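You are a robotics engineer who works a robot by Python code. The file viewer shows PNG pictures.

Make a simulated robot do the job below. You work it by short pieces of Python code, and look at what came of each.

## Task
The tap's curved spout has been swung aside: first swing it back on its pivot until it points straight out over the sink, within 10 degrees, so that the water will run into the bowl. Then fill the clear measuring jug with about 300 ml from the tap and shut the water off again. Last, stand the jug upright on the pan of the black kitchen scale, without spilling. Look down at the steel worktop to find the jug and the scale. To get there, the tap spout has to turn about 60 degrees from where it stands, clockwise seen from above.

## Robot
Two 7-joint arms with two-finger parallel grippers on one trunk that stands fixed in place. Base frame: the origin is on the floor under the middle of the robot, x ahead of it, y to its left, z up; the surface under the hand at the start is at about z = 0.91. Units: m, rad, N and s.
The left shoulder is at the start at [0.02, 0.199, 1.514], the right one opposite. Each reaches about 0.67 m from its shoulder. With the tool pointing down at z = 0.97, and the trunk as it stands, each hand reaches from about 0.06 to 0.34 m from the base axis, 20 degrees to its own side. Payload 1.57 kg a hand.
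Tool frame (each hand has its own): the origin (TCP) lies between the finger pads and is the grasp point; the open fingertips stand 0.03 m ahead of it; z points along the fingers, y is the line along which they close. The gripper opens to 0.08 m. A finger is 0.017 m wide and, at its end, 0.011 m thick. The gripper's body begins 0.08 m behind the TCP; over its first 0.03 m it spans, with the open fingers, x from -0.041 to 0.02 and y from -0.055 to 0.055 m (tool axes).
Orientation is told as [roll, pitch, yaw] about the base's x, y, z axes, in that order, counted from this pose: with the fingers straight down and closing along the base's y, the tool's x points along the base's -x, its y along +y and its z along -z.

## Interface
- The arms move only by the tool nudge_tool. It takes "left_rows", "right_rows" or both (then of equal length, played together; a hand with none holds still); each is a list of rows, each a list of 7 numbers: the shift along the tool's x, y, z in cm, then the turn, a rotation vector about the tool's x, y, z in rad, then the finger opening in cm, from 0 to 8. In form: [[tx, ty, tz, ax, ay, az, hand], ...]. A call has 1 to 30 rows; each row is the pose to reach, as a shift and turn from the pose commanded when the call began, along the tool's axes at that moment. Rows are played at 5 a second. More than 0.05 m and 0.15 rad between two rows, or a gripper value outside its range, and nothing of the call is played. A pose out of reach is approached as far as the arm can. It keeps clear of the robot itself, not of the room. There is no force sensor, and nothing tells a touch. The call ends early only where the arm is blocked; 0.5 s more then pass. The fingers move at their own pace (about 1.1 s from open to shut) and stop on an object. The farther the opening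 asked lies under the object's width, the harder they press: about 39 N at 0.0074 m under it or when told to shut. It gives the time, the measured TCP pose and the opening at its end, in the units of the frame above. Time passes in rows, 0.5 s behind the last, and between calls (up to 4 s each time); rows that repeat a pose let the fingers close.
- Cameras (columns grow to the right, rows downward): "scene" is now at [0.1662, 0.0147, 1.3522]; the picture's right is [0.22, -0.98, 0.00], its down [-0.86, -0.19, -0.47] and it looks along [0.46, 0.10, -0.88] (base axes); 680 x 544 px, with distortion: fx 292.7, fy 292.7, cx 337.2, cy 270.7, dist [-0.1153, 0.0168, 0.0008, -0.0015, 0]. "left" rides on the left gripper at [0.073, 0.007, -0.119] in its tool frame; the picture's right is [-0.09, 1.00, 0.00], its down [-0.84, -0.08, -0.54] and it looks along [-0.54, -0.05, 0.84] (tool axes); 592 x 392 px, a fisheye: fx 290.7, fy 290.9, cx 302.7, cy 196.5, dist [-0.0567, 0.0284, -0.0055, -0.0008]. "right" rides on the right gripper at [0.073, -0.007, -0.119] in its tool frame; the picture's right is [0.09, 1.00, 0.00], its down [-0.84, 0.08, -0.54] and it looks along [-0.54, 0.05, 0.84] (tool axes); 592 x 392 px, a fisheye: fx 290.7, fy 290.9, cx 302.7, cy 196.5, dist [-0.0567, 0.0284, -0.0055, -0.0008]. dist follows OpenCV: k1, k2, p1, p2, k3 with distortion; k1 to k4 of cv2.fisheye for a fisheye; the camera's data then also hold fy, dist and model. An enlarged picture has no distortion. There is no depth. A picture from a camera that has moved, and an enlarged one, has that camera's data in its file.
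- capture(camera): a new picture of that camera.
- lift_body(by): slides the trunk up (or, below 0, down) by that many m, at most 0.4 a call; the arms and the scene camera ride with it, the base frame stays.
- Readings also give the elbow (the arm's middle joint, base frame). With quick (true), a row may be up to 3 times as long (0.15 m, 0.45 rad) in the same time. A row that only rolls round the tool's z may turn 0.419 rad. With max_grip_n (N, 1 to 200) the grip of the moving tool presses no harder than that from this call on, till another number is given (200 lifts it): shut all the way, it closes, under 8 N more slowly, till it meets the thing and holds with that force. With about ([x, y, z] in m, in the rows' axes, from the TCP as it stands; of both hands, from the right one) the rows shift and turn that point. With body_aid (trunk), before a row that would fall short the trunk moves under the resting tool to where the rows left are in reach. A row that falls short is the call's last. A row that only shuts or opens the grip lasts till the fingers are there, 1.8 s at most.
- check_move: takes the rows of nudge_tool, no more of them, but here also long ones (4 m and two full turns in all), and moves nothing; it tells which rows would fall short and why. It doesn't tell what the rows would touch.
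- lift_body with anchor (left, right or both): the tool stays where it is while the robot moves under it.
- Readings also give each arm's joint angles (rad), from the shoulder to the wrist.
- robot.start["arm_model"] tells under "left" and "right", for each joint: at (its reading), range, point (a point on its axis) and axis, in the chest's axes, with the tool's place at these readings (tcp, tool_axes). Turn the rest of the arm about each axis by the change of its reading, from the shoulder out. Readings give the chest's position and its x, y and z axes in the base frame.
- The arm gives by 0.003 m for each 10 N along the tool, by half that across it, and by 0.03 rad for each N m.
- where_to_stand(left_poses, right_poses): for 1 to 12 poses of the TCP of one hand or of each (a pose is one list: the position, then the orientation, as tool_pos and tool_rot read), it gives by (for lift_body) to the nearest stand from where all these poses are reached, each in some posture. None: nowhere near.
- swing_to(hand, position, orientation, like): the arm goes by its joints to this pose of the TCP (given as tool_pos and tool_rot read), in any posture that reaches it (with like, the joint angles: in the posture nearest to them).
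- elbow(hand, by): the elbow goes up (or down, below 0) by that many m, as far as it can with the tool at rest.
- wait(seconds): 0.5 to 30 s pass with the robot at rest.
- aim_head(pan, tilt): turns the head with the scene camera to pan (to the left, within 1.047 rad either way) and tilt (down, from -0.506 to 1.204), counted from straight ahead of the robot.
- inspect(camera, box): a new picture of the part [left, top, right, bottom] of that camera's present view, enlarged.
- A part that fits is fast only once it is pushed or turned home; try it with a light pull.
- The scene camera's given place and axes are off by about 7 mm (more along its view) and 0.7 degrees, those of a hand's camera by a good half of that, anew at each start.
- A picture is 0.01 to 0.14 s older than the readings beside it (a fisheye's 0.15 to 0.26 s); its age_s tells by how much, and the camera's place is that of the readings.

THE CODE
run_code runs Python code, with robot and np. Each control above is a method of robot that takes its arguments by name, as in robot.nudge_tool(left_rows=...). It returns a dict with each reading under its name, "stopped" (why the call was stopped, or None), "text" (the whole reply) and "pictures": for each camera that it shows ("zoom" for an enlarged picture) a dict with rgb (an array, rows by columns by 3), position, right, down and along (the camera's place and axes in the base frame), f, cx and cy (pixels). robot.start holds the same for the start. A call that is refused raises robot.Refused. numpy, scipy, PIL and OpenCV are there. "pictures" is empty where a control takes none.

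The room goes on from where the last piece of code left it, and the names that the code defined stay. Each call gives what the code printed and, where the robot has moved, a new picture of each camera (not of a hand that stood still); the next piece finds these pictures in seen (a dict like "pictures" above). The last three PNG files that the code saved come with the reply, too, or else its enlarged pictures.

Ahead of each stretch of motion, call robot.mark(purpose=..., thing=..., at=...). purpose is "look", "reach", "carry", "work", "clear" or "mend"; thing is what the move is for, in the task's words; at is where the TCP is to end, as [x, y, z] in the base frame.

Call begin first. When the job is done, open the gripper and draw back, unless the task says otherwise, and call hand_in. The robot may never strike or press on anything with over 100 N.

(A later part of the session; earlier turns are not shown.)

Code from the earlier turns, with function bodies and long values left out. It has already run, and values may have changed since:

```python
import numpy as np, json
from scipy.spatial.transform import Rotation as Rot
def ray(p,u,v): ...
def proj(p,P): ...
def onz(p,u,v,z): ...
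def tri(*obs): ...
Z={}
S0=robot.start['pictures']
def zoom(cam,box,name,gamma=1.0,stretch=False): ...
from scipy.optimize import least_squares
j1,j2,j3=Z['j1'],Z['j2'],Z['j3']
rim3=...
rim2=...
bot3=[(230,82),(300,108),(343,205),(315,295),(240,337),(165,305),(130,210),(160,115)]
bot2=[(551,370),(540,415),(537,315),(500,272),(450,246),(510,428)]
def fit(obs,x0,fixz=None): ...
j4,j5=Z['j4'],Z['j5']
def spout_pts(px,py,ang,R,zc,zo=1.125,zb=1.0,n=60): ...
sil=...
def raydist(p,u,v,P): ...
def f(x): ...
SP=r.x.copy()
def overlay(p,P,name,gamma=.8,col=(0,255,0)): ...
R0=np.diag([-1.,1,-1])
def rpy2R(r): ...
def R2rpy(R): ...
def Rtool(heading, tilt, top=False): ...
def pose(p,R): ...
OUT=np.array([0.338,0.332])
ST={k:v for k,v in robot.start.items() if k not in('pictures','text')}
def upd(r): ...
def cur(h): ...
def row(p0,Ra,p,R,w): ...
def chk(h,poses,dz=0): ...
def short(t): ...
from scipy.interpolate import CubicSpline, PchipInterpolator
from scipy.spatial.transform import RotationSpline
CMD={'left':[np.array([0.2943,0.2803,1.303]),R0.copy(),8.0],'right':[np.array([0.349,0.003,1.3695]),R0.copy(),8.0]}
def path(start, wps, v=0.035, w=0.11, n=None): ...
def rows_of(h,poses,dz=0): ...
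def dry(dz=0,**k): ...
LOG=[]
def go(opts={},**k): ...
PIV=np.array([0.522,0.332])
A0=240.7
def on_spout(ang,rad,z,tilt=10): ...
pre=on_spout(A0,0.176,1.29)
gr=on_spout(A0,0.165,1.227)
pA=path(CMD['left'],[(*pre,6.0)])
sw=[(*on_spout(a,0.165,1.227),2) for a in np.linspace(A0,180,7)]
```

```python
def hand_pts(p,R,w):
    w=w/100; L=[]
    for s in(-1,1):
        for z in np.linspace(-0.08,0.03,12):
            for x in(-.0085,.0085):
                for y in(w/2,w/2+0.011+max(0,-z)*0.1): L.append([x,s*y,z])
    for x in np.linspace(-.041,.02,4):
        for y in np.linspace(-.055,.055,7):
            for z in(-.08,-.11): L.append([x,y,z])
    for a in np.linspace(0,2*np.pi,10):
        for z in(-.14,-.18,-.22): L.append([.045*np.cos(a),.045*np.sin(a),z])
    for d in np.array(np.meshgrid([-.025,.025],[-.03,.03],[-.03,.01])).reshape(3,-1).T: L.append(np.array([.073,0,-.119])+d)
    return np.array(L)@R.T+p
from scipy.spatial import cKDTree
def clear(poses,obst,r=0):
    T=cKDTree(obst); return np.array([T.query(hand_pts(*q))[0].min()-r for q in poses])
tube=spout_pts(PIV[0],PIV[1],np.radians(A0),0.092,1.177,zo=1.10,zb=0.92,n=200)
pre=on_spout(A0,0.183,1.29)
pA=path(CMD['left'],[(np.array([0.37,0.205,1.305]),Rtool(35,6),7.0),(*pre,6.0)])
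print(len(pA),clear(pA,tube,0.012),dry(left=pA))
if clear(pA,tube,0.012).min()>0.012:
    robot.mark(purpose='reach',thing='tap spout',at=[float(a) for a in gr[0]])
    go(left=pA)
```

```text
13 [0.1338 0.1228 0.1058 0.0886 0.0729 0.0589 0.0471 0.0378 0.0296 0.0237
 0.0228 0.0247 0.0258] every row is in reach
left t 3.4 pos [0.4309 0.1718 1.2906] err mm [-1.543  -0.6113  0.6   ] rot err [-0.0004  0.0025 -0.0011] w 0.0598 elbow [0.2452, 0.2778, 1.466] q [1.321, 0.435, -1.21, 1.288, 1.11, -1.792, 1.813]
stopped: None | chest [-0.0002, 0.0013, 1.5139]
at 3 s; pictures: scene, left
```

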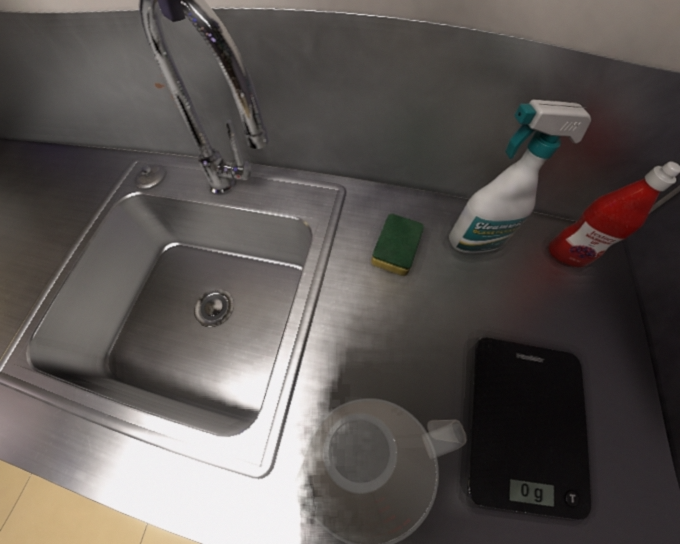

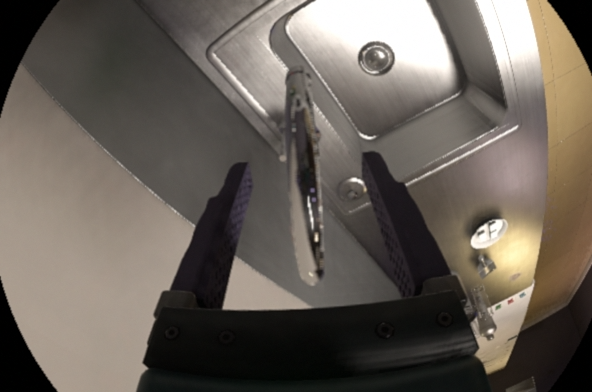

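```python
L1=seen['left']; 
zoom('left',[190,55,420,295],'l4',0.8)
overlay(Z['l4'],np.vstack([spout_pts(*SP[:5]),gr[0]]),'o.png')
zoom('left',[260,55,350,175],'l5',0.8)
print(proj(Z['l4'],gr[0]),proj(L1,[cur('left')[0]+cur('left')[1]@np.array([0.0085,s*0.03,0.03]) for s in(-1,1)]))
```

```text
[[292.3946 263.03  ]] [[251.2221 156.7485]
 [357.5562 148.0849]]
at 3 s; pictures: l4.png, o.png, l5.png
```

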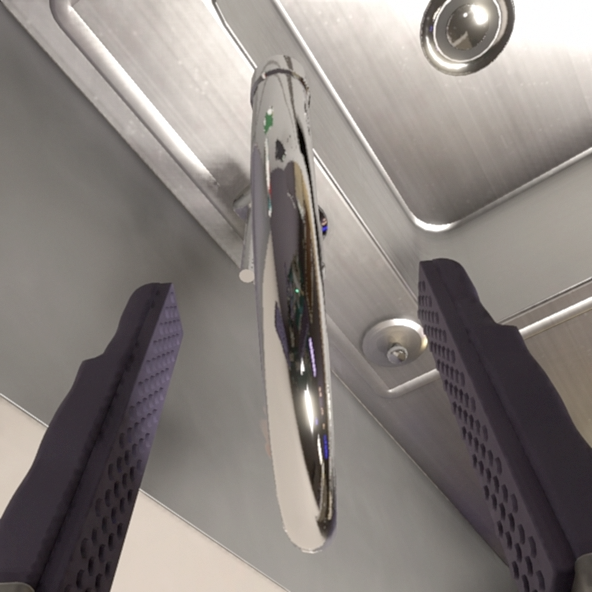

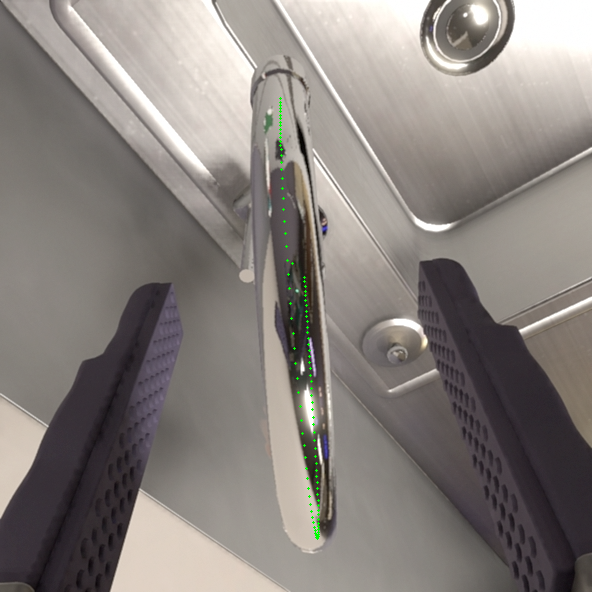

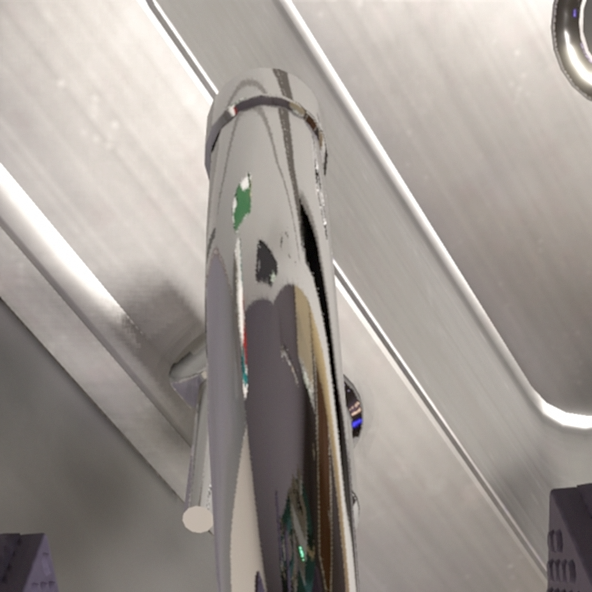

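```python
CAL={'scene':np.zeros(6),'left':np.zeros(6),'right':np.zeros(6)}
def corr(p,c):
    M=np.stack([p['right'],p['down'],p['along']],1); U,_,Vt=np.linalg.svd(M); M=U@Vt
    q=dict(p); q['position']=np.array(p['position'])+M@c[:3]; M=M@Rot.from_rotvec(c[3:]).as_matrix()
    q['right'],q['down'],q['along']=M.T; return q
V={'S':('scene',S0['scene']),'L':('left',S0['left']),'R':('right',S0['right']),'L1':('left',L1)}
for k in Z: V[k]=({'s':'scene','l':'left','r':'right'}.get(k[0]) or {'j1':'scene','j2':'left','j3':'scene','j4':'scene','j5':'left','h1':'scene','h2':'left'}[k],Z[k])
PT={'knob':[('s1',182,446),('l1',513,153),('r1',391,226),('l4',397,354)],
 'tip':[('s2',304,84),('l3',187,515),('l5',197,518)],
 'red':[('s2',373,409),('l3',203,234)],
 'drain':[('S',213,307.5),('L',326,74),('R',427,69),('l4',467,32)],
 'logo':[('S',530,357.5),('R',178,41),('l2',321,545)],
 'T':[('S',571.5,498),('j2',51,367)],
 'h1':[('j4',135,231),('j5',106,243)],'h2':[('j4',213,428),('j5',12,160)],
 'hb1':[('j4',192,125),('j5',316,330)],
 'm750':[('j1',303,375),('j2',246,193)],'m250':[('j1',259,241),('j2',346,229)]}
sil['l4']=[(252,130),(312,130),(253,220),(319,220),(260,340),(327,340),(270,450),(335,450),(312,553),(282,520),(337,520)]
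sil['s2']=[(150,262),(215,243),(50,70),(120,45),(395,130),(505,110)]
sil['l3']=[(381,340),(462,330),(408,520),(500,505)]
def bundle(PT,extra=None):
    names=list(PT); cams=['scene','left','right']
    X0=[tri(*[(V[k][1],u,v) for k,u,v in PT[n]])[0] for n in names]
    sg={'scene':[.004,.004,.006,.007,.007,.007],'left':[.0022,.0022,.0033,.004,.004,.004],'right':[.0022,.0022,.0033,.004,.004,.004]}
    def f(x):
        cal={c:x[6*i:6*i+6] for i,c in enumerate(cams)}; W={k:corr(p,cal[c]) for k,(c,p) in V.items()}
        res=[cal[c]/sg[c] for c in cams]
        for i,n in enumerate(names):
            X=x[24+3*i:27+3*i]
            for k,u,v in PT[n]:
                o,d=ray(W[k],u,v); res.append(np.cross(d,X-o)/0.0012)
        P=spout_pts(*x[18:23],n=500)
        res.append([(raydist(W[k],u,v,P)-x[23])/0.0015 for k in sil for u,v in sil[k]])
        e=[onz(W[k],u,v,.91)[0] for k,u,v in[('S',0,459),('S',200,543),('l2',0,272),('l2',592,182)]]
        res.append((e-np.mean(e))/0.002)
        return np.concatenate(res)
    r=least_squares(f,np.r_[np.zeros(18),SP,np.ravel(X0)],loss='soft_l1',x_scale=0.01,diff_step=None,max_nfev=30)
    for i,c in enumerate(cams): CAL[c]=r.x[6*i:6*i+6]; print(c,CAL[c])
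    print('spout',r.x[18:24],np.degrees(r.x[20]),'rms',np.sqrt(np.mean(r.fun**2)))
    for i,n in enumerate(names): print(n,r.x[24+3*i:27+3*i])
    return r
rb=bundle(PT)
```

```text
scene [ 0.0025 -0.0009  0.0052 -0.0064 -0.005   0.0023]
left [-0.0017  0.0009 -0.0057  0.0006  0.0004  0.0009]
right [ 0.0006 -0.0005  0.0119 -0.0014 -0.0012 -0.0003]
spout [0.5268 0.3326 4.1958 0.0938 1.1705 0.0108] 240.40078986828604 rms 0.7035336216110255
knob [0.5222 0.5034 0.9424]
tip [0.5277 0.2662 1.0731]
red [0.512  0.2746 0.9695]
drain [0.3241 0.3303 0.752 ]
logo [ 0.2995 -0.2398  0.9388]
T [ 0.1275 -0.2944  0.9406]
h1 [ 0.1717 -0.0664  1.045 ]
h2 [ 0.1529 -0.0773  1.0461]
hb1 [ 0.1899 -0.0997  0.9492]
m750 [ 0.0864 -0.0457  1.0158]
m250 [ 0.0887 -0.0441  0.9594]
at 3 s; pictures: none, as the robot has not moved
```

```python
PIV=np.array([0.525,0.3325]); A0=240.4
gr=on_spout(A0,0.168,1.226)
pB=path(CMD['left'],[(*gr,4.0)],v=0.02)
pB+=[(*gr,0.0)]
print(dry(left=pB))
robot.mark(purpose='reach',thing='tap spout',at=[float(a) for a in gr[0]])
go(opts=dict(max_grip_n=10),left=pB)
print(LOG[-1]['text'])
if 0.015<ST['left_width']<0.03:
    s=np.linspace(0,1,17)[1:]; e=s*s*(3-2*s)
    pC=[(*on_spout(A0+(180-A0)*x,0.168,1.226),0.0) for x in e]
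    print(dry(left=pC))
    robot.mark(purpose='work',thing='tap spout',at=[float(a) for a in pC[-1][0]])
    go(left=pC)
```

```text
every row is in reach
left t 6.2 pos [0.443  0.1857 1.2265] err mm [ 0.9822 -0.7249  0.5   ] rot err [ 0.0035 -0.0009  0.001 ] w 0.023 elbow [0.237, 0.2719, 1.4361] q [1.206, 0.414, -1.244, 1.147, 1.025, -1.613, 1.723]
stopped: None | chest [-0.0002, 0.0013, 1.5139]
time_s: 6.2
left_tool_pos: [0.443, 0.1857, 1.2265]
left_tool_rot: [0.001, -0.178, 1.055]
left_width: 0.023
left_joint angles: [1.206, 0.414, -1.244, 1.147, 1.025, -1.613, 1.723]
left_elbow: [0.237, 0.2719, 1.4361]
right_tool_pos: [0.3492, 0.0026, 1.3692]
right_tool_rot: [-0.001, 0.0, 0.0]
right_width: 0.0798
right_joint angles: [1.606, 0.087, -1.339, 1.356, -1.587, 1.808, -1.871]
right_elbow: [0.2587, -0.1953, 1.5283]
left joints allow a turn about the tool's z of: [4.712, -2.094]
trunk travel left (down, up): [-0.889, 0.351]
chest position: [-0.0002, 0.0013, 1.5139]
chest axes: [[1.0, 0.0, 0.0], [0.0, 1.0, 0.0], [0.0, 0.0, 1.0]]
head pan, tilt: [0.218, 1.084]
every row is in reach
left t 9.8 pos [0.3573 0.3316 1.2258] err mm [ 0.3 -0.9 -0.2] rot err [-0.002  -0.0035 -0.0004] w 0.023 elbow [0.1184, 0.4164, 1.4656] q [1.04, 1.211, -1.234, 1.73, 1.278, -1.283, 0.518]
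stopped: None | chest [-0.0002, 0.0013, 1.5145]
at 10 s; pictures: scene, left
```

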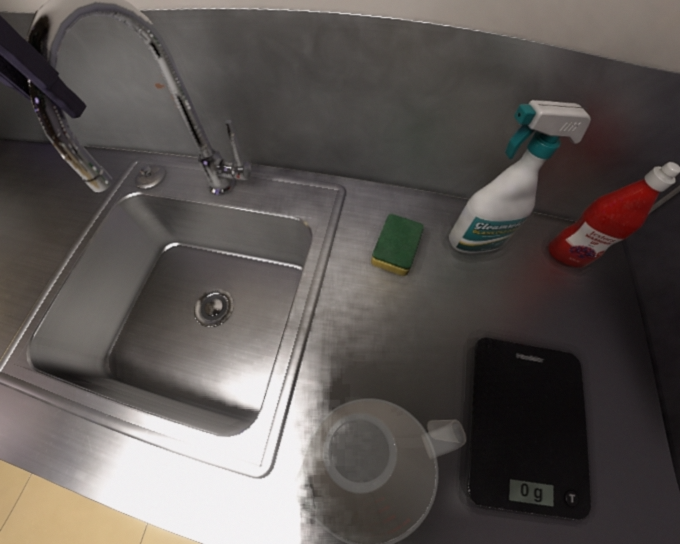

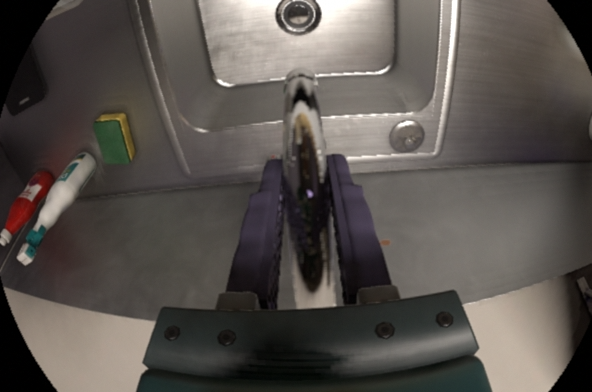

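```python
def cz(cam,box,name,*a,**k):
    p=zoom(cam,box,name,*a,**k); V[name]=(cam,p); return corr(p,CAL[cam])
a=cz('scene',[55,130,135,210],'s3',0.8)
b=cz('left',[250,0,350,130],'l6',0.8)
P=spout_pts(PIV[0],PIV[1],np.pi,0.0938,1.1705,zo=1.10)
overlay(a,P,'s3.png');overlay(b,P,'l6.png')
```

```text
at 10 s; pictures: s3.png, l6.png
```

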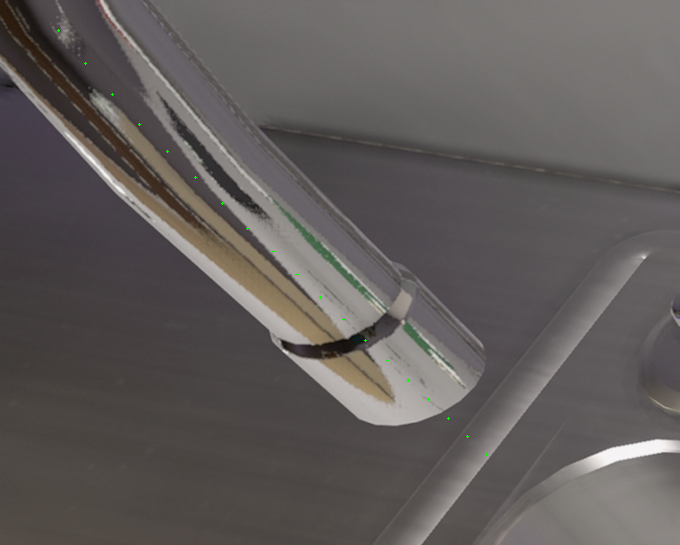

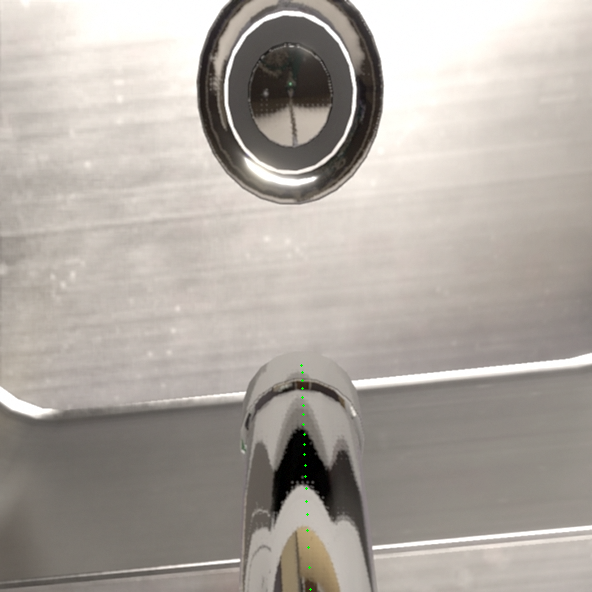

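```python
JC=np.array([0.1345,-0.0225]); HD=-61.5
def jugpose(c,hd,z,tilt,r=0.094):
    e=np.array([np.cos(np.radians(hd)),np.sin(np.radians(hd))])
    return np.array([*(np.array(c)+e*r),z]),Rtool(hd+180,tilt,True)
def E(hd): return np.array([np.cos(np.radians(hd)),np.sin(np.radians(hd))])
def U(p,dz): return (p[0]+np.array([0,0,dz]),p[1])
LEV=np.array([.527,.268,1.055])
for dz in(.13,.17,.21):
  for tilt in(22,30,38):
    out=[]
    for hd in(-95,-105,-115):
        Rr=[(*jugpose(JC,HD,1.12,tilt,.12),5),(*jugpose(JC,HD,1.015,tilt),2),(*jugpose(JC,HD,1.045,tilt),2),(*jugpose([.25,.1],-75,1.045,tilt),2),(*jugpose(OUT+E(hd)*.015,hd,1.045,tilt),2)]
        Ll=[(np.array([.33,.33,1.29-dz]),Rtool(0,10),5),(np.array([.40,.22,1.29-dz]),Rtool(20,25),5)]+[(LEV,Rtool(30,35),2)]*3
        t=dry(dz,left=Ll,right=Rr); out.append(short(t) if 'every' in t else t[:5]+t[27:110])
    print(dz,tilt,out)
```

```text
0.13 22 ["right: row 5 (row 5: the arm would meet the robot's body; short by 0.054 m and 0.087 rad", "right: row 5 (row 5: the arm would meet the robot's body; short by 0.045 m and 0.105 rad", "right: row 5 (row 5: the arm would meet the robot's body; short by 0.052 m and 0.157 rad"]
0.13 30 ["right: row 5 (row 5: the arm would meet the robot's body; short by 0.031 m and 0.052 rad", "right: row 5 (row 5: the arm would meet the robot's body; short by 0.02 m and 0.052 rad;", "right: row 5 (row 5: the arm would meet the robot's body; short by 0.033 m and 0.105 rad"]
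0.13 38 ["right: row 5 (row 5: the arm would meet the robot's body; short by 0.011 m and 0.017 rad", 'ok', 'ok']
0.17 22 ["right: row 4, 5 (row 4: the arm would meet the robot's body; short by 0.133 m and 0.209 ", "right: row 4, 5 (row 4: the arm would meet the robot's body; short by 0.133 m and 0.209 ", "right: row 4, 5 (row 4: the arm would meet the robot's body; short by 0.133 m and 0.209 "]
0.17 30 ["right: row 5 (row 5: the arm would meet the robot's body; short by 0.019 m and 0.035 rad", 'ok', "right: row 5 (row 5: the arm would meet the robot's body; short by 0.019 m and 0.07 rad;"]
0.17 38 ['ok', 'ok', 'ok']
0.21 22 ["right: row 4, 5 (row 4: the arm would meet the robot's body; short by 0.127 m and 0.209 ", "right: row 4, 5 (row 4: the arm would meet the robot's body; short by 0.127 m and 0.209 ", "right: row 4, 5 (row 4: the arm would meet the robot's body; short by 0.127 m and 0.209 "]
0.21 30 ['right: row 5 (row 5: the arm would meet the other arm; short by 0.008 m and 0.017 rad; a', 'ok', 'ok']
0.21 38 ['ok', 'ok', 'ok']
at 10 s; pictures: scene
```

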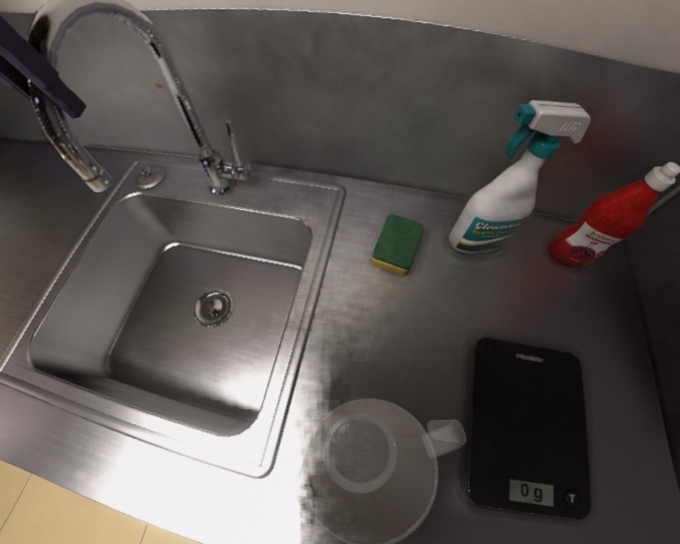

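```python
def probe(h,p,R,via=[]):
    t=dry(**{h:[(np.array(a),b,0) for a,b in via]+[(np.array(p),R,0)]})
    if 'every' in t: return 'ok'
    if 'another posture' in t: return 'ok2'
    import re
    m=re.findall(r'row \d: ([^;]*); short by ([\d.]+)',t)
    return str(m[-1]) if m else t
for x,y in((0.07,-0.01),(0.11,-0.01),(0.15,-0.01),(0.0,-0.01)):
    for z in(1.15,1.2,1.24,1.28,1.32):
        R=Rtool(100,95)
        print(x,z,probe('right',[x,y,z],R,[([.3,-.15,1.15],Rtool(60,45)),([x,-.12,1.15],R),([x,y,1.15],R)]))
```

```text
0.07 1.15 ok2
0.07 1.2 ok2
0.07 1.24 ok2
0.07 1.28 ok2
0.07 1.32 ('joint 5, 7 at its end (1 is at the shoulder)', '0.041')
0.11 1.15 ok2
0.11 1.2 ok2
0.11 1.24 ok2
0.11 1.28 ok2
0.11 1.32 ok2
0.15 1.15 ok
0.15 1.2 ok
0.15 1.24 ok
0.15 1.28 ok
0.15 1.32 ("the arm would meet the robot's body", '0.009')
0.0 1.15 ok2
0.0 1.2 ok2
0.0 1.24 ok2
0.0 1.28 ok2
0.0 1.32 ok2
at 10 s; pictures: scene
```

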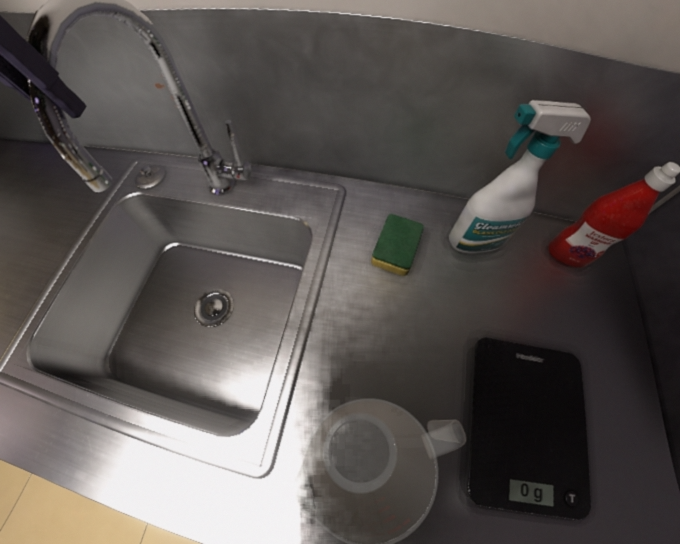

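```python
a=cz('scene',[450,325,605,530],'s4',0.45)
sc=corr(S0['scene'],CAL['scene'])
for z in(0.93,0.94): print(z,[onz(sc,*uv,z)[:2] for uv in[(478,337),(580,353),(592,520),(468,503),(532,481)]])
j2c,j3c,j4c=corr(j2,CAL['left']),corr(j3,CAL['scene']),corr(j4,CAL['scene'])
print('rim',fit([(j3c,rim3),(j2c,rim2)],[.135,-.025,.06,1.07]))
print('bot',fit([(j3c,bot3),(j2c,bot2)],[.135,-.025,.045,.92]))
for uv in [(135,231),(213,428),(365,140),(440,345),(435,190)]: print(onz(j4c,*uv,1.042))
```

```text
0.93 [array([ 0.3186, -0.1657]), array([ 0.3236, -0.3307]), array([ 0.1054, -0.3299]), array([ 0.1036, -0.1641]), array([ 0.1401, -0.2471])]
0.94 [array([ 0.3151, -0.1614]), array([ 0.3199, -0.3225]), array([ 0.107 , -0.3217]), array([ 0.1052, -0.1599]), array([ 0.1408, -0.2409])]
rim (array([ 0.1351, -0.0233,  0.0598,  1.0564]), array([-0.0008, -0.0003, -0.0012, -0.0006, -0.0005, -0.0006, -0.0003,
       -0.0001, -0.0002, -0.0002, -0.0009, -0.0001, -0.0017, -0.0002,
       -0.0004,  0.0005,  0.0009,  0.0012,  0.0009,  0.0021,  0.0001,
       -0.0013, -0.0002,  0.0046, -0.0009]))
bot (array([ 0.136 , -0.0238,  0.0491,  0.9121]), array([-0.0011, -0.0002, -0.0003, -0.0005,  0.001 ,  0.0017, -0.0003,
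       -0.0003, -0.0004,  0.0016,  0.0003, -0.0017, -0.0005,  0.0006]))
[ 0.1714 -0.0671  1.042 ]
[ 0.1521 -0.0784  1.042 ]
[ 0.1885 -0.096   1.042 ]
[ 0.1672 -0.106   1.042 ]
[ 0.1847 -0.1052  1.042 ]
at 10 s; pictures: s4.png
```

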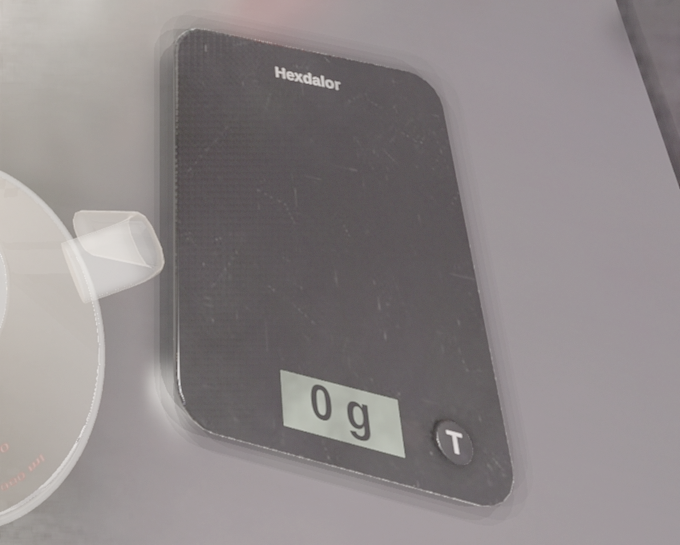

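```python
JC=np.array([0.1353,-0.0234]); HD=-61.3; SC=np.array([0.228,-0.247]); OUT=np.array([0.338,0.332])
RG=0.078; ZG=0.997
def back(q,d): return (q[0]-q[1][:,2]*d,q[1])
for dz in(.15,.17,.19):
  for tilt in(38,44):
    out=[]
    for hd in(-100,-108,-116):
        g=jugpose(JC,HD,ZG,tilt,RG)
        Rr=[(*back(g,.10),5),(*g,2),(*U(g,.03),2),(*jugpose([.25,.08],-72,ZG+.03,tilt,RG),2),(*jugpose(OUT+E(hd)*.012,hd,ZG+.03,tilt,RG),2)]
        Ll=[(np.array([.33,.33,1.29-dz]),Rtool(0,10),5),(np.array([.40,.22,1.29-dz]),Rtool(20,25),5)]+[(LEV,Rtool(30,35),2)]*3
        t=dry(dz,left=Ll,right=Rr); out.append(short(t) if 'every' in t else t[:5]+t[27:110])
    print(dz,tilt,out)
for dz in(.17,):
  for hd in(-90,-110,-130,-150,-170):
    tilt=40; g=jugpose(JC,HD,ZG,tilt,RG); s=jugpose(SC,hd,ZG+.02,tilt,RG)
    Rr=[(*back(g,.10),5),(*g,2),(*U(g,.03),2),(*jugpose([.25,.05],-80,ZG+.05,tilt,RG),2),(*U(s,.03),2),(*s,2),(*back(s,.08),5)]
    print(hd,dry(dz,right=Rr),'wrist',back(s,.21)[0],back(s,.29)[0])
```

```text
0.15 38 ["right: row 5 (row 5: the arm would meet the robot's body; short by 0.024 m and 0.052 rad", "right: row 5 (row 5: the arm would meet the robot's body; short by 0.022 m and 0.052 rad", "right: row 5 (row 5: the arm would meet the robot's body; short by 0.03 m and 0.087 rad;"]
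0.15 44 ["right: row 5 (row 5: the arm would meet the robot's body; short by 0.009 m and 0.017 rad", 'ok', "right: row 5 (row 5: the arm would meet the robot's body; short by 0.014 m and 0.052 rad"]
0.17 38 ["right: row 5 (row 5: the arm would meet the robot's body; short by 0.018 m and 0.035 rad", "right: row 5 (row 5: the arm would meet the robot's body; short by 0.018 m and 0.052 rad", "right: row 5 (row 5: the arm would meet the robot's body; short by 0.009 m and 0.035 rad"]
0.17 44 ['ok', 'ok', 'ok']
0.19 38 ['ok', 'ok', "right: row 5 (row 5: the arm would meet the robot's body; short by 0.009 m and 0.035 rad"]
0.19 44 ['ok', 'ok', 'ok']
-90 every row is in reach wrist [ 0.228  -0.46    1.1779] [ 0.228  -0.5114  1.2392]
-110 every row is in reach wrist [ 0.1552 -0.4471  1.1779] [ 0.1376 -0.4955  1.2392]
-130 every row is in reach wrist [ 0.0911 -0.4102  1.1779] [ 0.058  -0.4495  1.2392]
-150 right hand would fall short: row 7 (row 7: the arm would meet the robot's body; short by 0.02 m and 0.0 rad; another posture of the arm reaches the last pose; with body_aid the robot looks for a place from which the rows are in reach) wrist [ 0.0435 -0.3535  1.1779] [-0.001  -0.3792  1.2392]
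-170 right hand would fall short: row 5, 6, 7 (row 5: joint 4 at its end (1 is at the shoulder); short by 0.154 m and 0.977 rad; the last pose is in reach with the trunk moved by 0.1 m; with body_aid the robot looks for a place from which the rows are in reach) wrist [ 0.0183 -0.284   1.1779] [-0.0324 -0.2929  1.2392]
at 10 s; pictures: scene
```

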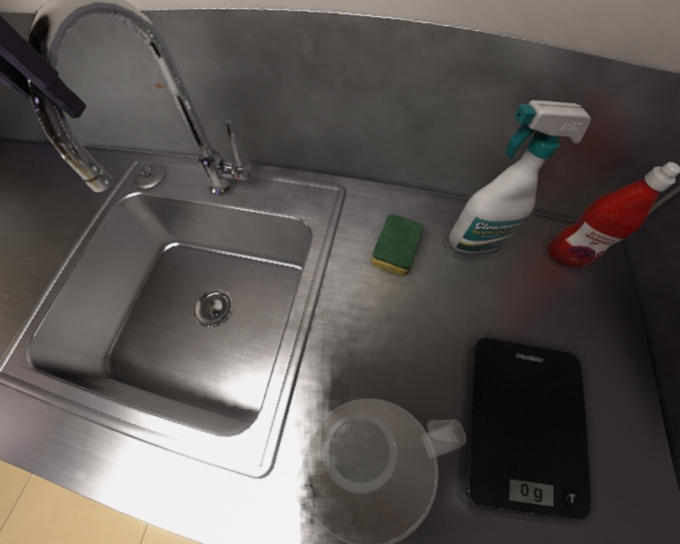

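```python
l2c=corr(Z['l2'],CAL['left'])
for z in(0,0.1,0.91): print(z,[onz(l2c,*uv,z) for uv in[(250,0),(340,220),(284,0),(362,216)]])
print([onz(l2c,*uv,.91) for uv in[(0,330),(230,590)]],[onz(sc,*uv,.91) for uv in[(625,240),(678,460)]],[onz(corr(S0['right'],CAL['right']),*uv,.91) for uv in[(92,30),(98,140)]])
DZ=0.18
tube=spout_pts(PIV[0],PIV[1],np.pi,0.0938,1.1705,zo=1.118,zb=0.92,n=200)
LG=(LEV,Rtool(30,35)); lpre=back(LG,0.075)
g0=on_spout(180,0.168,1.226)
pD=[(*g0,5.0)]
pD+=path([*g0,5.0],[(*on_spout(180,0.192,1.282,12),5.0),(np.array([.345,.275,1.298]),Rtool(10,18),4.5),(np.array([.42,.238,1.302]),Rtool(24,29),4),(*U(lpre,DZ),3.5)])
print(len(pD),clear(pD,tube,.012),dry(left=pD))
print(clear([(*U(lpre,d),3.5) for d in np.linspace(DZ,0,8)]+[(*LG,3.5)],tube,.012))
```

```text
0 [array([-0.763, -0.562,  0.   ]), array([-0.4348, -0.5565,  0.    ]), array([-0.7556, -0.4815,  0.    ]), array([-0.4357, -0.4871,  0.    ])]
0.1 [array([-0.6941, -0.5027,  0.1   ]), array([-0.3889, -0.4975,  0.1   ]), array([-0.6872, -0.4278,  0.1   ]), array([-0.3898, -0.433 ,  0.1   ])]
0.91 [array([-0.136 , -0.0217,  0.91  ]), array([-0.0171, -0.0197,  0.91  ]), array([-0.1333,  0.0074,  0.91  ]), array([-0.0175,  0.0054,  0.91  ])]
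[array([ 0.0238, -0.4887,  0.91  ]), array([ 0.3657, -0.4918,  0.91  ])] [array([ 0.5877, -0.494 ,  0.91  ]), array([ 0.195, -0.493,  0.91 ])] [array([ 0.243 , -0.4862,  0.91  ]), array([ 0.5243, -0.5037,  0.91  ])]
12 [0.013  0.013  0.0134 0.0235 0.0195 0.0281 0.0363 0.0445 0.0474 0.0471
 0.0463 0.0461] every row is in reach
[0.0461 0.0382 0.038  0.0421 0.0369 0.0328 0.0416 0.0449 0.0171]
at 10 s; pictures: scene
```

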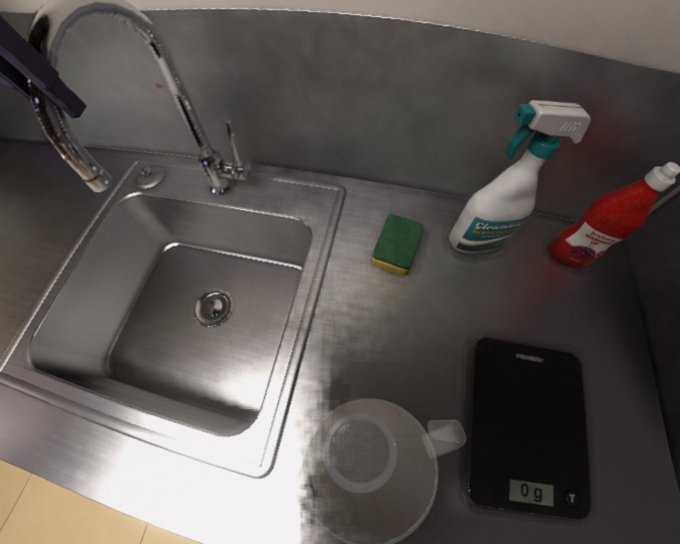

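```python
F=lambda p:[float(a) for a in p]
up=on_spout(180,0.192,1.288,12)
pD=[(*g0,5.0)]+path([*g0,5.0],[(*up,5.0)],v=0.025)
robot.mark(purpose='clear',thing='tap spout',at=F(up[0]))
go(opts=dict(max_grip_n=20),left=pD)
pE=path(CMD['left'],[(np.array([.35,.275,1.30]),Rtool(10,18),4.5),(np.array([.42,.238,1.302]),Rtool(24,29),4),(*U(lpre,DZ),3.5)])
print(clear(pE,tube,.012).min(),dry(left=pE))
robot.mark(purpose='reach',thing='tap lever',at=F(lpre[0]))
go(left=pE)
def lift(by,**k):
    z0=ST['chest position'][2]; r=upd(robot.lift_body(by=by,**k)); d=ST['chest position'][2]-z0
    for h in CMD:
        if k.get('anchor') not in(h,'both'): CMD[h][0]=CMD[h][0]+[0,0,by]
        print(h,cur(h)[0],CMD[h][0],ST[h+'_elbow'])
    print(r['stopped'],d,r['time_s'])
if LOG[-1]['stopped'] is None: lift(-DZ)
```

```text
left t 11.9 pos [0.3326 0.332  1.2858] err mm [-0.4 -0.5 -2.2] rot err [ 0.002   0.0024 -0.0006] w 0.05 elbow [0.087, 0.4295, 1.4911] q [1.115, 1.367, -1.147, 1.951, 1.365, -1.407, 0.574]
stopped: None | chest [-0.0002, 0.0013, 1.5145]
0.020629042680445926 every row is in reach
left t 14.4 pos [0.4894 0.246  1.2973] err mm [-0.3451 -0.4909  0.8636] rot err [ 0.0006 -0.001   0.0014] w 0.0353 elbow [0.2132, 0.3289, 1.4576] q [1.264, 0.674, -1.281, 1.534, 0.735, -1.508, 1.332]
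stopped: None | chest [-0.0001, -0.0002, 1.5117]
left [0.49   0.2447 1.1169] [0.4897 0.2465 1.1164] [0.216, 0.3275, 1.2831]
right [0.3475 0.0028 1.1908] [0.349  0.003  1.1895] [0.2632, -0.1953, 1.3498]
None -0.17480000000000007 17.3
at 17 s; pictures: scene, right, left
```

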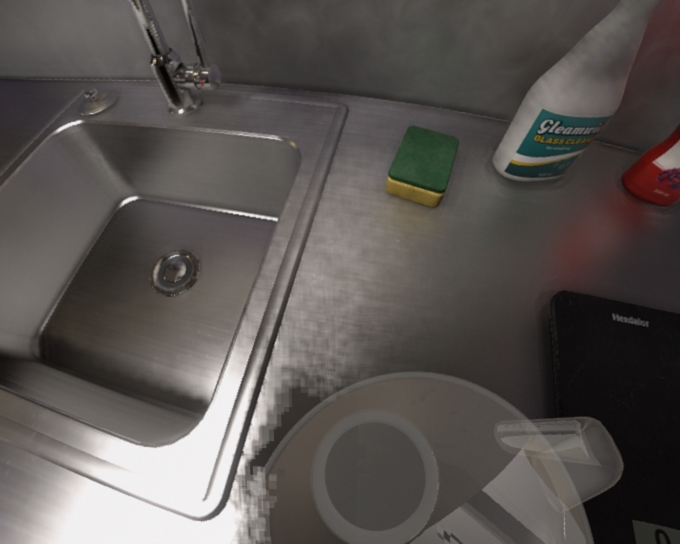

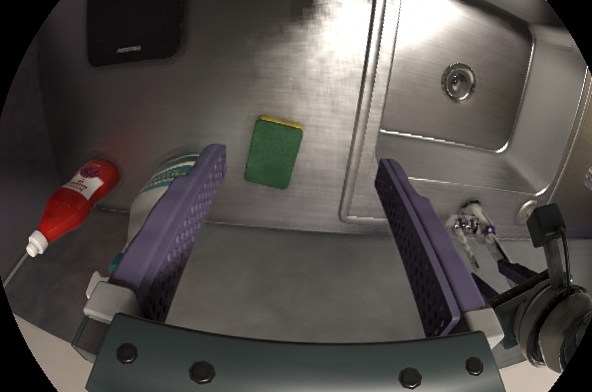

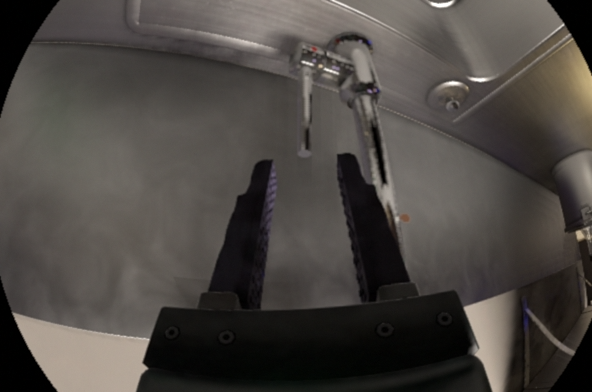

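```python
for c,k in(('scene','S2'),('left','L2'),('right','R2')): V[k]=(c,seen[c])
a=cz('left',[265,25,385,175],'l7',0.7)
b=cz('scene',[480,395,640,530],'s5',0.9,True)
c=cz('scene',[240,350,640,544],'s6',0.8,90)
```

```text
at 17 s; pictures: l7.png, s5.png, s6.png
```

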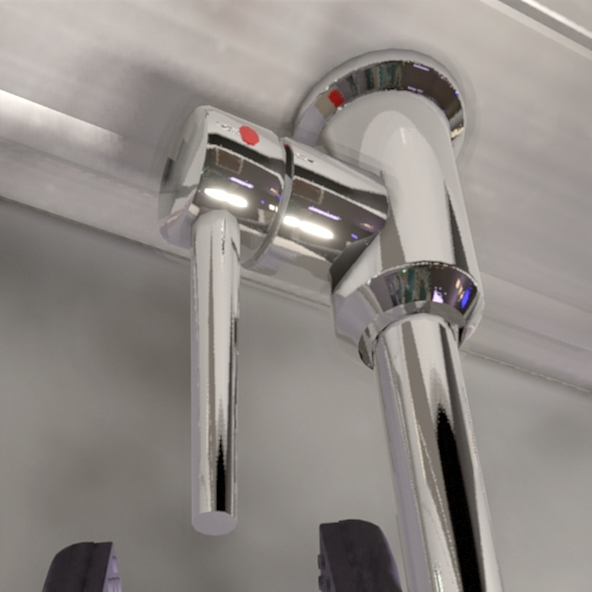

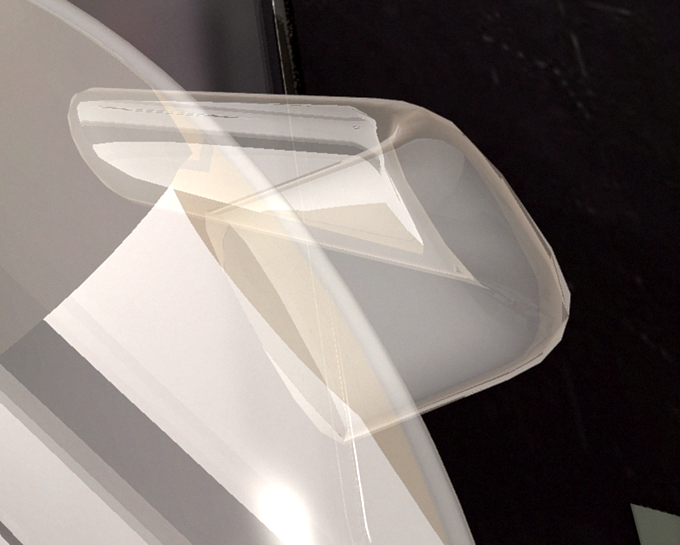

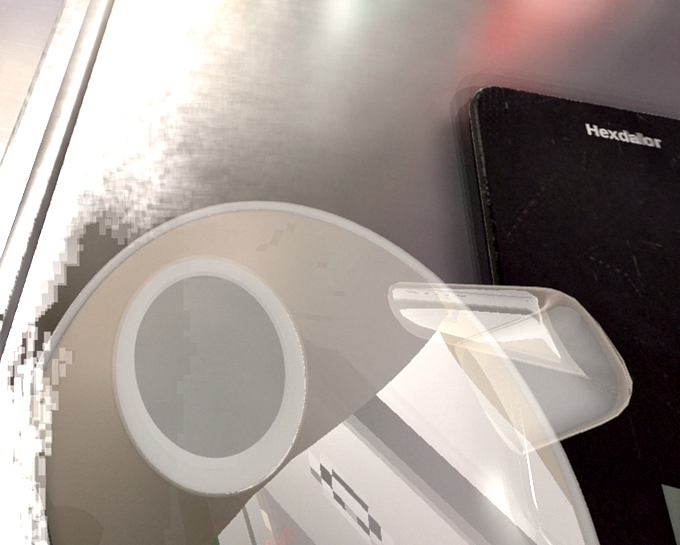

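```python
PT['tip'].append(('l7',215,522)); PT['red'].append(('l7',249,135))
PT['h1'].append(('s5',206,215)); PT['h2'].append(('s5',343,441))
PT['logo']=[('s4',307,78),('s6',623,136),('R',178,41),('R2',129,49),('l2',321,545)]
PT['drain']+=[('R2',458,81),('S2',175,272)]
PT['rodbase']=[('s2',381,338),('l3',203,303),('l7',218,220)]
PT['disp']=[('s4',281,370),('s5',631,504),('j2',159,332)]
sil['l7']=[(376,380),(462,365),(402,560),(495,560)]
rb=bundle(PT)
W=lambda k:corr(V[k][1],CAL[V[k][0]])
rim6=[(250,202),(340,220),(420,264),(170,220),(100,277),(50,345),(540,405),(580,495)]
bot6=[(205,256),(270,288),(306,380),(280,468),(225,496),(150,465),(114,370),(140,290)]
print('rim',fit([(W('j3'),rim3),(W('j2'),rim2[:-2]),(W('s6'),rim6)],[.135,-.025,.06,1.06]))
print('bot',fit([(W('j3'),bot3),(W('j2'),bot2),(W('s6'),bot6)],[.135,-.025,.045,.92]))
for k,a,b in(('j4',(365,140),(440,318)),('s5',(398,135),(487,287))): print(k,[onz(W(k),*q,z) for q in(a,b) for z in(1.025,1.035)])
```

```text
scene [ 0.0036  0.0009  0.0055 -0.0148 -0.0012  0.0032]
left [-0.002  -0.0006 -0.0051  0.0053 -0.0009  0.0007]
right [ 0.0002 -0.0006  0.0124  0.0031 -0.006  -0.0007]
spout [0.5287 0.3326 4.1888 0.0952 1.165  0.0109] 239.9995987918906 rms 1.4048795299334793
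knob [0.5244 0.5068 0.9306]
tip [0.529  0.2656 1.0655]
red [0.5126 0.2736 0.9598]
drain [0.3218 0.3305 0.7379]
logo [ 0.2966 -0.248   0.9305]
T [ 0.1217 -0.3052  0.9315]
h1 [ 0.168  -0.0702  1.0401]
h2 [ 0.1489 -0.0812  1.0419]
hb1 [ 0.1859 -0.1048  0.9427]
m750 [ 0.0818 -0.0492  1.0116]
m250 [ 0.0838 -0.0479  0.9543]
rodbase [0.528  0.2718 0.9749]
disp [ 0.1323 -0.2217  0.9279]
rim (array([ 0.1313, -0.0265,  0.06  ,  1.0532]), array([-0.0005, -0.0001, -0.0011, -0.0004, -0.0003, -0.0003,  0.0001,
        0.0003,  0.0003,  0.0003, -0.0005,  0.0003, -0.0014, -0.0002,
       -0.0006,  0.0003,  0.0006,  0.0008,  0.0006,  0.0023,  0.0008,
       -0.0003,  0.0007,  0.    , -0.0008, -0.0006,  0.0006, -0.0003,
        0.0003, -0.0003, -0.0007]))
bot (array([ 0.1309, -0.0273,  0.0499,  0.9075]), array([-0.0012, -0.0003, -0.0003, -0.0006,  0.0006,  0.0012, -0.0009,
       -0.0007,  0.0002,  0.0023,  0.0003, -0.0022, -0.0016,  0.0011,
        0.0001, -0.0008, -0.0007,  0.0012,  0.0009,  0.001 ,  0.0005,
       -0.0002]))
j4 [array([ 0.1856, -0.1048,  1.025 ]), array([ 0.1851, -0.1012,  1.035 ]), array([ 0.1663, -0.1153,  1.025 ]), array([ 0.1664, -0.1114,  1.035 ])]
s5 [array([ 0.1839, -0.1081,  1.025 ]), array([ 0.1829, -0.0998,  1.035 ]), array([ 0.1673, -0.1162,  1.025 ]), array([ 0.1674, -0.1074,  1.035 ])]
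at 17 s; pictures: none, as the robot has not moved
```

```python
print('left-only tip',tri(*[(V[k][1],u,v) for k,u,v in PT['tip'] if k[0]=='l']))
Xl=np.array([0.528,0.2665,1.048]); RL=Rtool(30,35)
LG=(Xl-0.008*RL[:,2],RL)
pF=path(CMD['left'],[(*LG,2.8)],v=0.022)
print(len(pF),clear(pF,tube,.012),dry(left=pF))
JC=np.array([0.133,-0.0255]); TILT=44; RG=0.080; ZG=0.998
g=jugpose(JC,HD,ZG,TILT,RG); rpre=back(g,0.095)
print('rpre',rpre[0])
pG=path(CMD['right'],[(np.array([.30,-.10,1.15]),Rtool(145,22,True),6.0),(*rpre,5.0)])
def jug_pts(c,hd,z0=0.91):
    P=[]
    for z in np.linspace(0,.145,15):
        r=.05+.01*z/.145
        P+=[[c[0]+r*np.cos(a),c[1]+r*np.sin(a),z0+z] for a in np.linspace(0,2*np.pi,48)]
    e=E(hd); t=np.array([-e[1],e[0]])
    for s in(-.0115,0,.0115):
        P+=[[*(c+e*r+t*s),z0+.135] for r in np.linspace(.06,.1,8)]+[[*(c+e*.1+t*s),z0+z] for z in np.linspace(.03,.13,15)]
    return np.array(P)
print(len(pG),clear(pG,jug_pts(JC,HD)),dry(right=pG))
# bottles for clearance
print('spray',tri((W('S'),556,103),(W('L'),75,268)),onz(W('S'),485,235,.91),'soap',tri((W('S'),668,168),(W('R'),95,181),(W('R2'),34,246)))
```

```text
left-only tip (array([0.5282, 0.2678, 1.0697]), [0.0019, 0.0013, 0.0014])
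5 [0.0412 0.0343 0.0285 0.0245 0.0234] every row is in reach
rpre [ 0.2031 -0.1536  1.0663]
15 [0.1802 0.1768 0.1707 0.1621 0.1505 0.1361 0.1219 0.1082 0.0934 0.0764
 0.0594 0.043  0.0294 0.0242 0.024 ] every row is in reach
spray (array([ 0.4926, -0.1517,  1.1788]), [0.0045, 0.0045]) [ 0.5172 -0.191   0.91  ] soap (array([ 0.5019, -0.3381,  1.1329]), [0.0025, 0.0009, 0.0033])
at 17 s; pictures: scene
```

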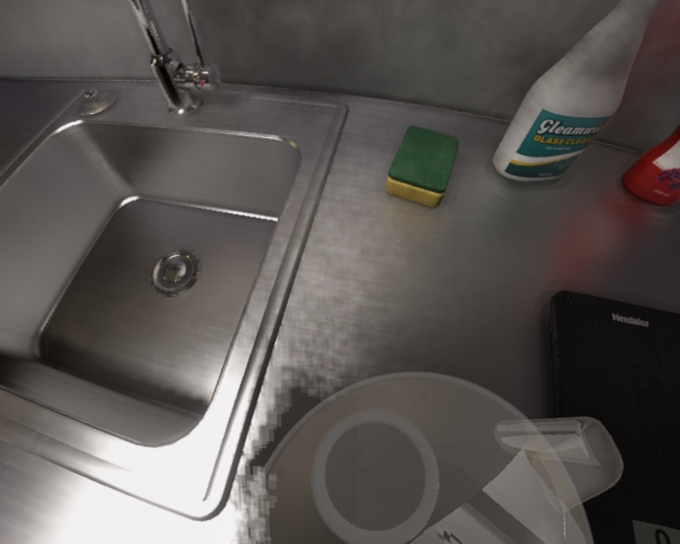

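```python
Xl=np.array([0.528,0.267,1.049]); LG=(Xl-0.008*RL[:,2],RL)
pF=path(CMD['left'],[(*LG,2.8)],v=0.022)
robot.mark(purpose='reach',thing='tap lever',at=F(LG[0]))
go(left=pF)
robot.mark(purpose='reach',thing='measuring jug',at=F(g[0]))
go(right=pG)
```

```text
left t 19.4 pos [0.5234 0.2647 1.0557] err mm [-0.6261 -0.0057  0.1468] rot err [ 0.0009 -0.0031  0.0008] w 0.0278 elbow [0.2188, 0.3043, 1.2563] q [1.173, 0.557, -1.323, 1.168, 0.67, -1.225, 1.243]
stopped: None | chest [-0.0002, 0.0014, 1.3369]
right t 22.8 pos [ 0.2035 -0.1538  1.0657] err mm [ 0.3909 -0.2432 -0.6373] rot err [0.0004 0.0035 0.0017] w 0.0497 elbow [0.1088, -0.414, 1.2807] q [0.939, 1.222, -1.356, 1.995, -1.124, 1.185, -1.543]
stopped: None | chest [0.0002, 0.0, 1.3406]
at 23 s; pictures: scene, right, left
```

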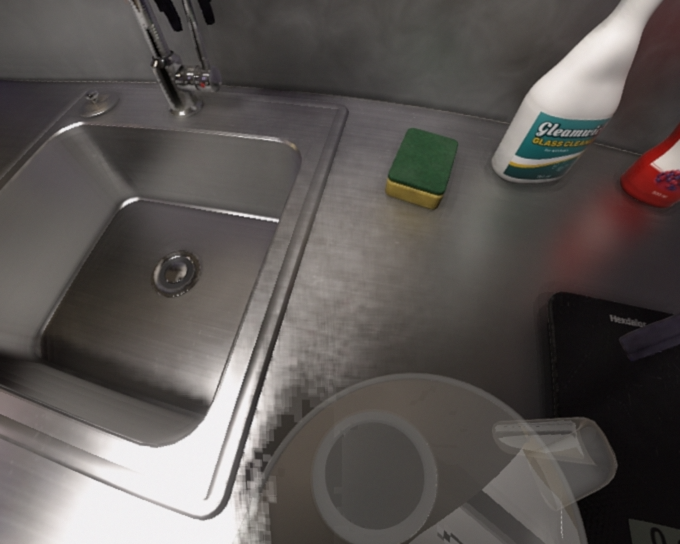

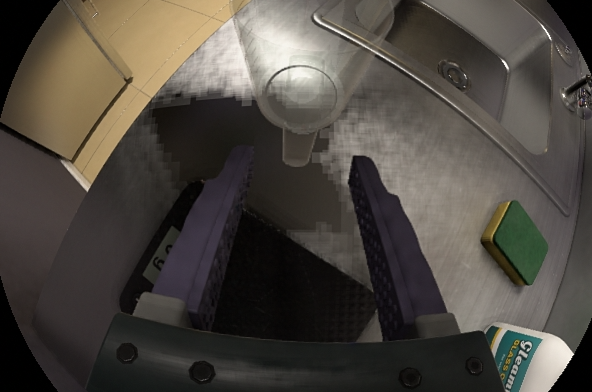

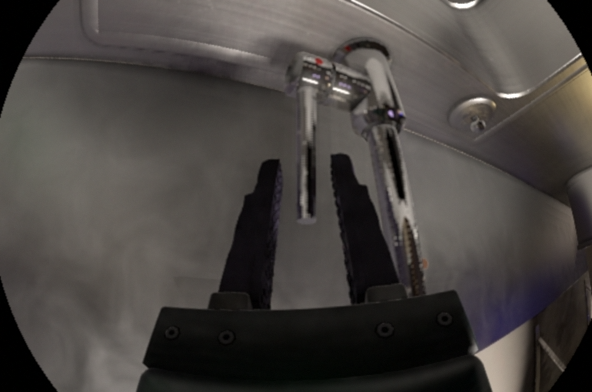

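```python
for c,k in(('scene','S3'),('left','L3'),('right','R3')): V[k]=(c,seen[c])
a=cz('right',[205,0,405,200],'r2',0.9,True)
P=jug_pts(JC,HD); P=P[(np.abs(P[:,2]-.91)<1e-6)|(np.abs(P[:,2]-1.055)<1e-6)|(np.hypot(*(P[:,:2]-JC).T)>0.062)]
overlay(Z['r2'],P,'o.png')
b=cz('right',[255,80,345,180],'r3',0.9,True)
p,R=cur('right'); print(proj(Z['r2'],[p+R@np.array([0.,s*0.025,0.03]) for s in(-1,1)]))
```

```text
[[185.6597 504.5088]
 [385.6533 521.1845]]
at 23 s; pictures: r2.png, o.png, r3.png
```

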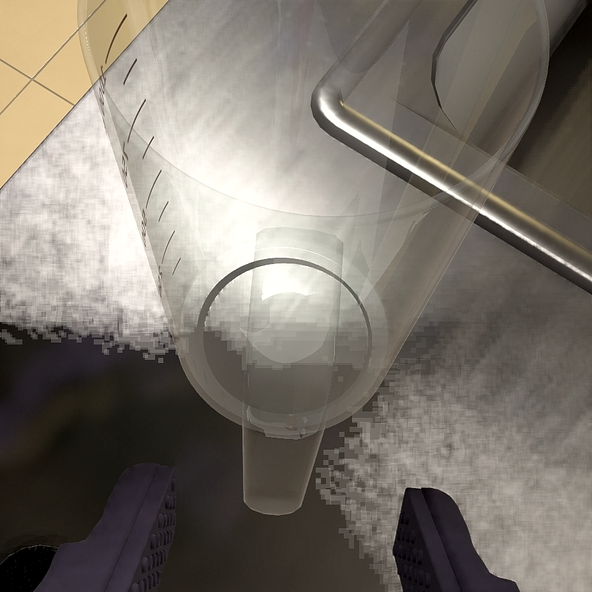

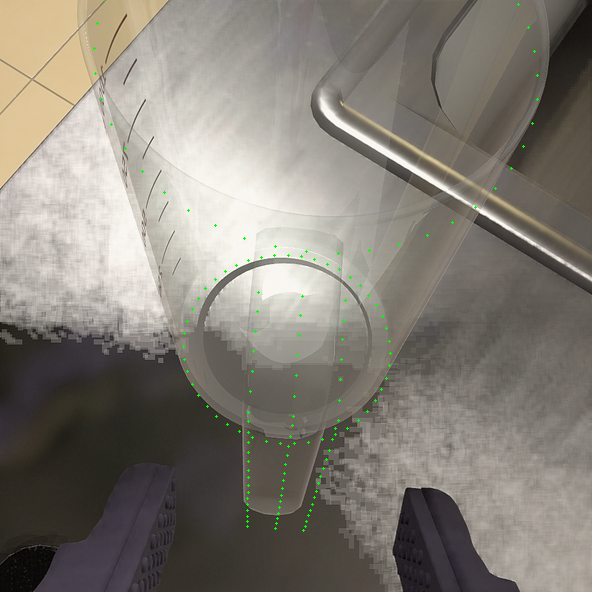

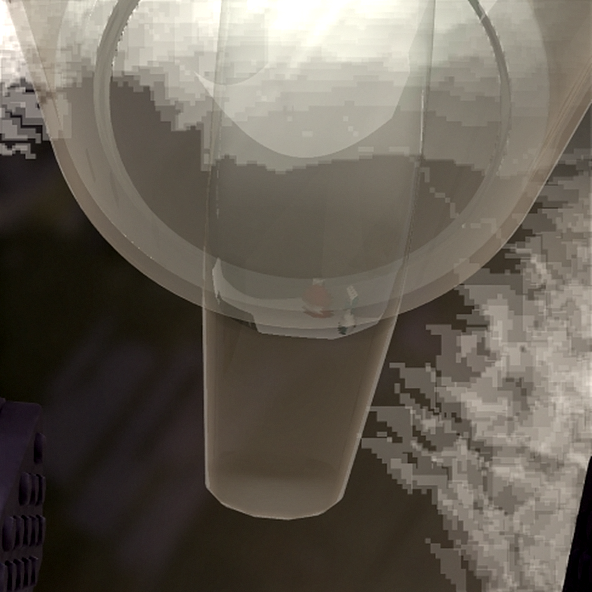

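```python
TOOL={'l1':(S0 and (np.array(robot.start['left_tool_pos']),rpy2R(robot.start['left_tool_rot']))),'r1':(np.array(robot.start['right_tool_pos']),rpy2R(robot.start['right_tool_rot']))}
def camtool(name,side):
    # picture's camera, expressed in the tool frame (nominal mount)
    p=dict(V[name][1]); 
    ref=S0[side]; t,Rt=np.array(robot.start[side+'_tool_pos']),rpy2R(robot.start[side+'_tool_rot'])
    p['position']=Rt.T@(ref['position']-t)
    for k in('right','down','along'): p[k]=Rt.T@ref[k]
    return p
print(camtool('l1','left')['position'],camtool('r2','right')['position'])
FT=[('l1','left',104,113,-1,.0798),('l1','left',403,87,1,.0798),('l4','left',171,284,-1,.0598),('l4','left',420,263,1,.0598),('l7','left',112,543,-1,.0353),('l7','left',321,525,1,.0353),
    ('r1','right',28,190,1,.0798),('r2','right',175,467,-1,.0497),('r2','right',406,489,1,.0497)]
FT+=[('R','right',226,146,-1,.0798)]
for k,s,u,v,sg,w in FT:
    o,d=ray(corr(camtool(k,s),CAL[s]),u,v); print(k,w/2*sg,o+d*(0.03-o[2])/d[2])
```

```text
[ 0.0712  0.0068 -0.1189] [ 0.0735 -0.0061 -0.1184]
l1 -0.0399 [ 0.004  -0.0419  0.03  ]
l1 0.0399 [0.0042 0.0409 0.03  ]
l4 -0.0299 [ 0.0041 -0.0343  0.03  ]
l4 0.0299 [0.0041 0.0333 0.03  ]
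l7 -0.01765 [ 0.0044 -0.0192  0.03  ]
l7 0.01765 [0.0044 0.0184 0.03  ]
r1 0.0399 [0.0071 0.0415 0.03  ]
r2 -0.02485 [ 0.0077 -0.0256  0.03  ]
r2 0.02485 [0.0071 0.0264 0.03  ]
R -0.0399 [ 0.0072 -0.0408  0.03  ]
at 23 s; pictures: none, as the robot has not moved
```

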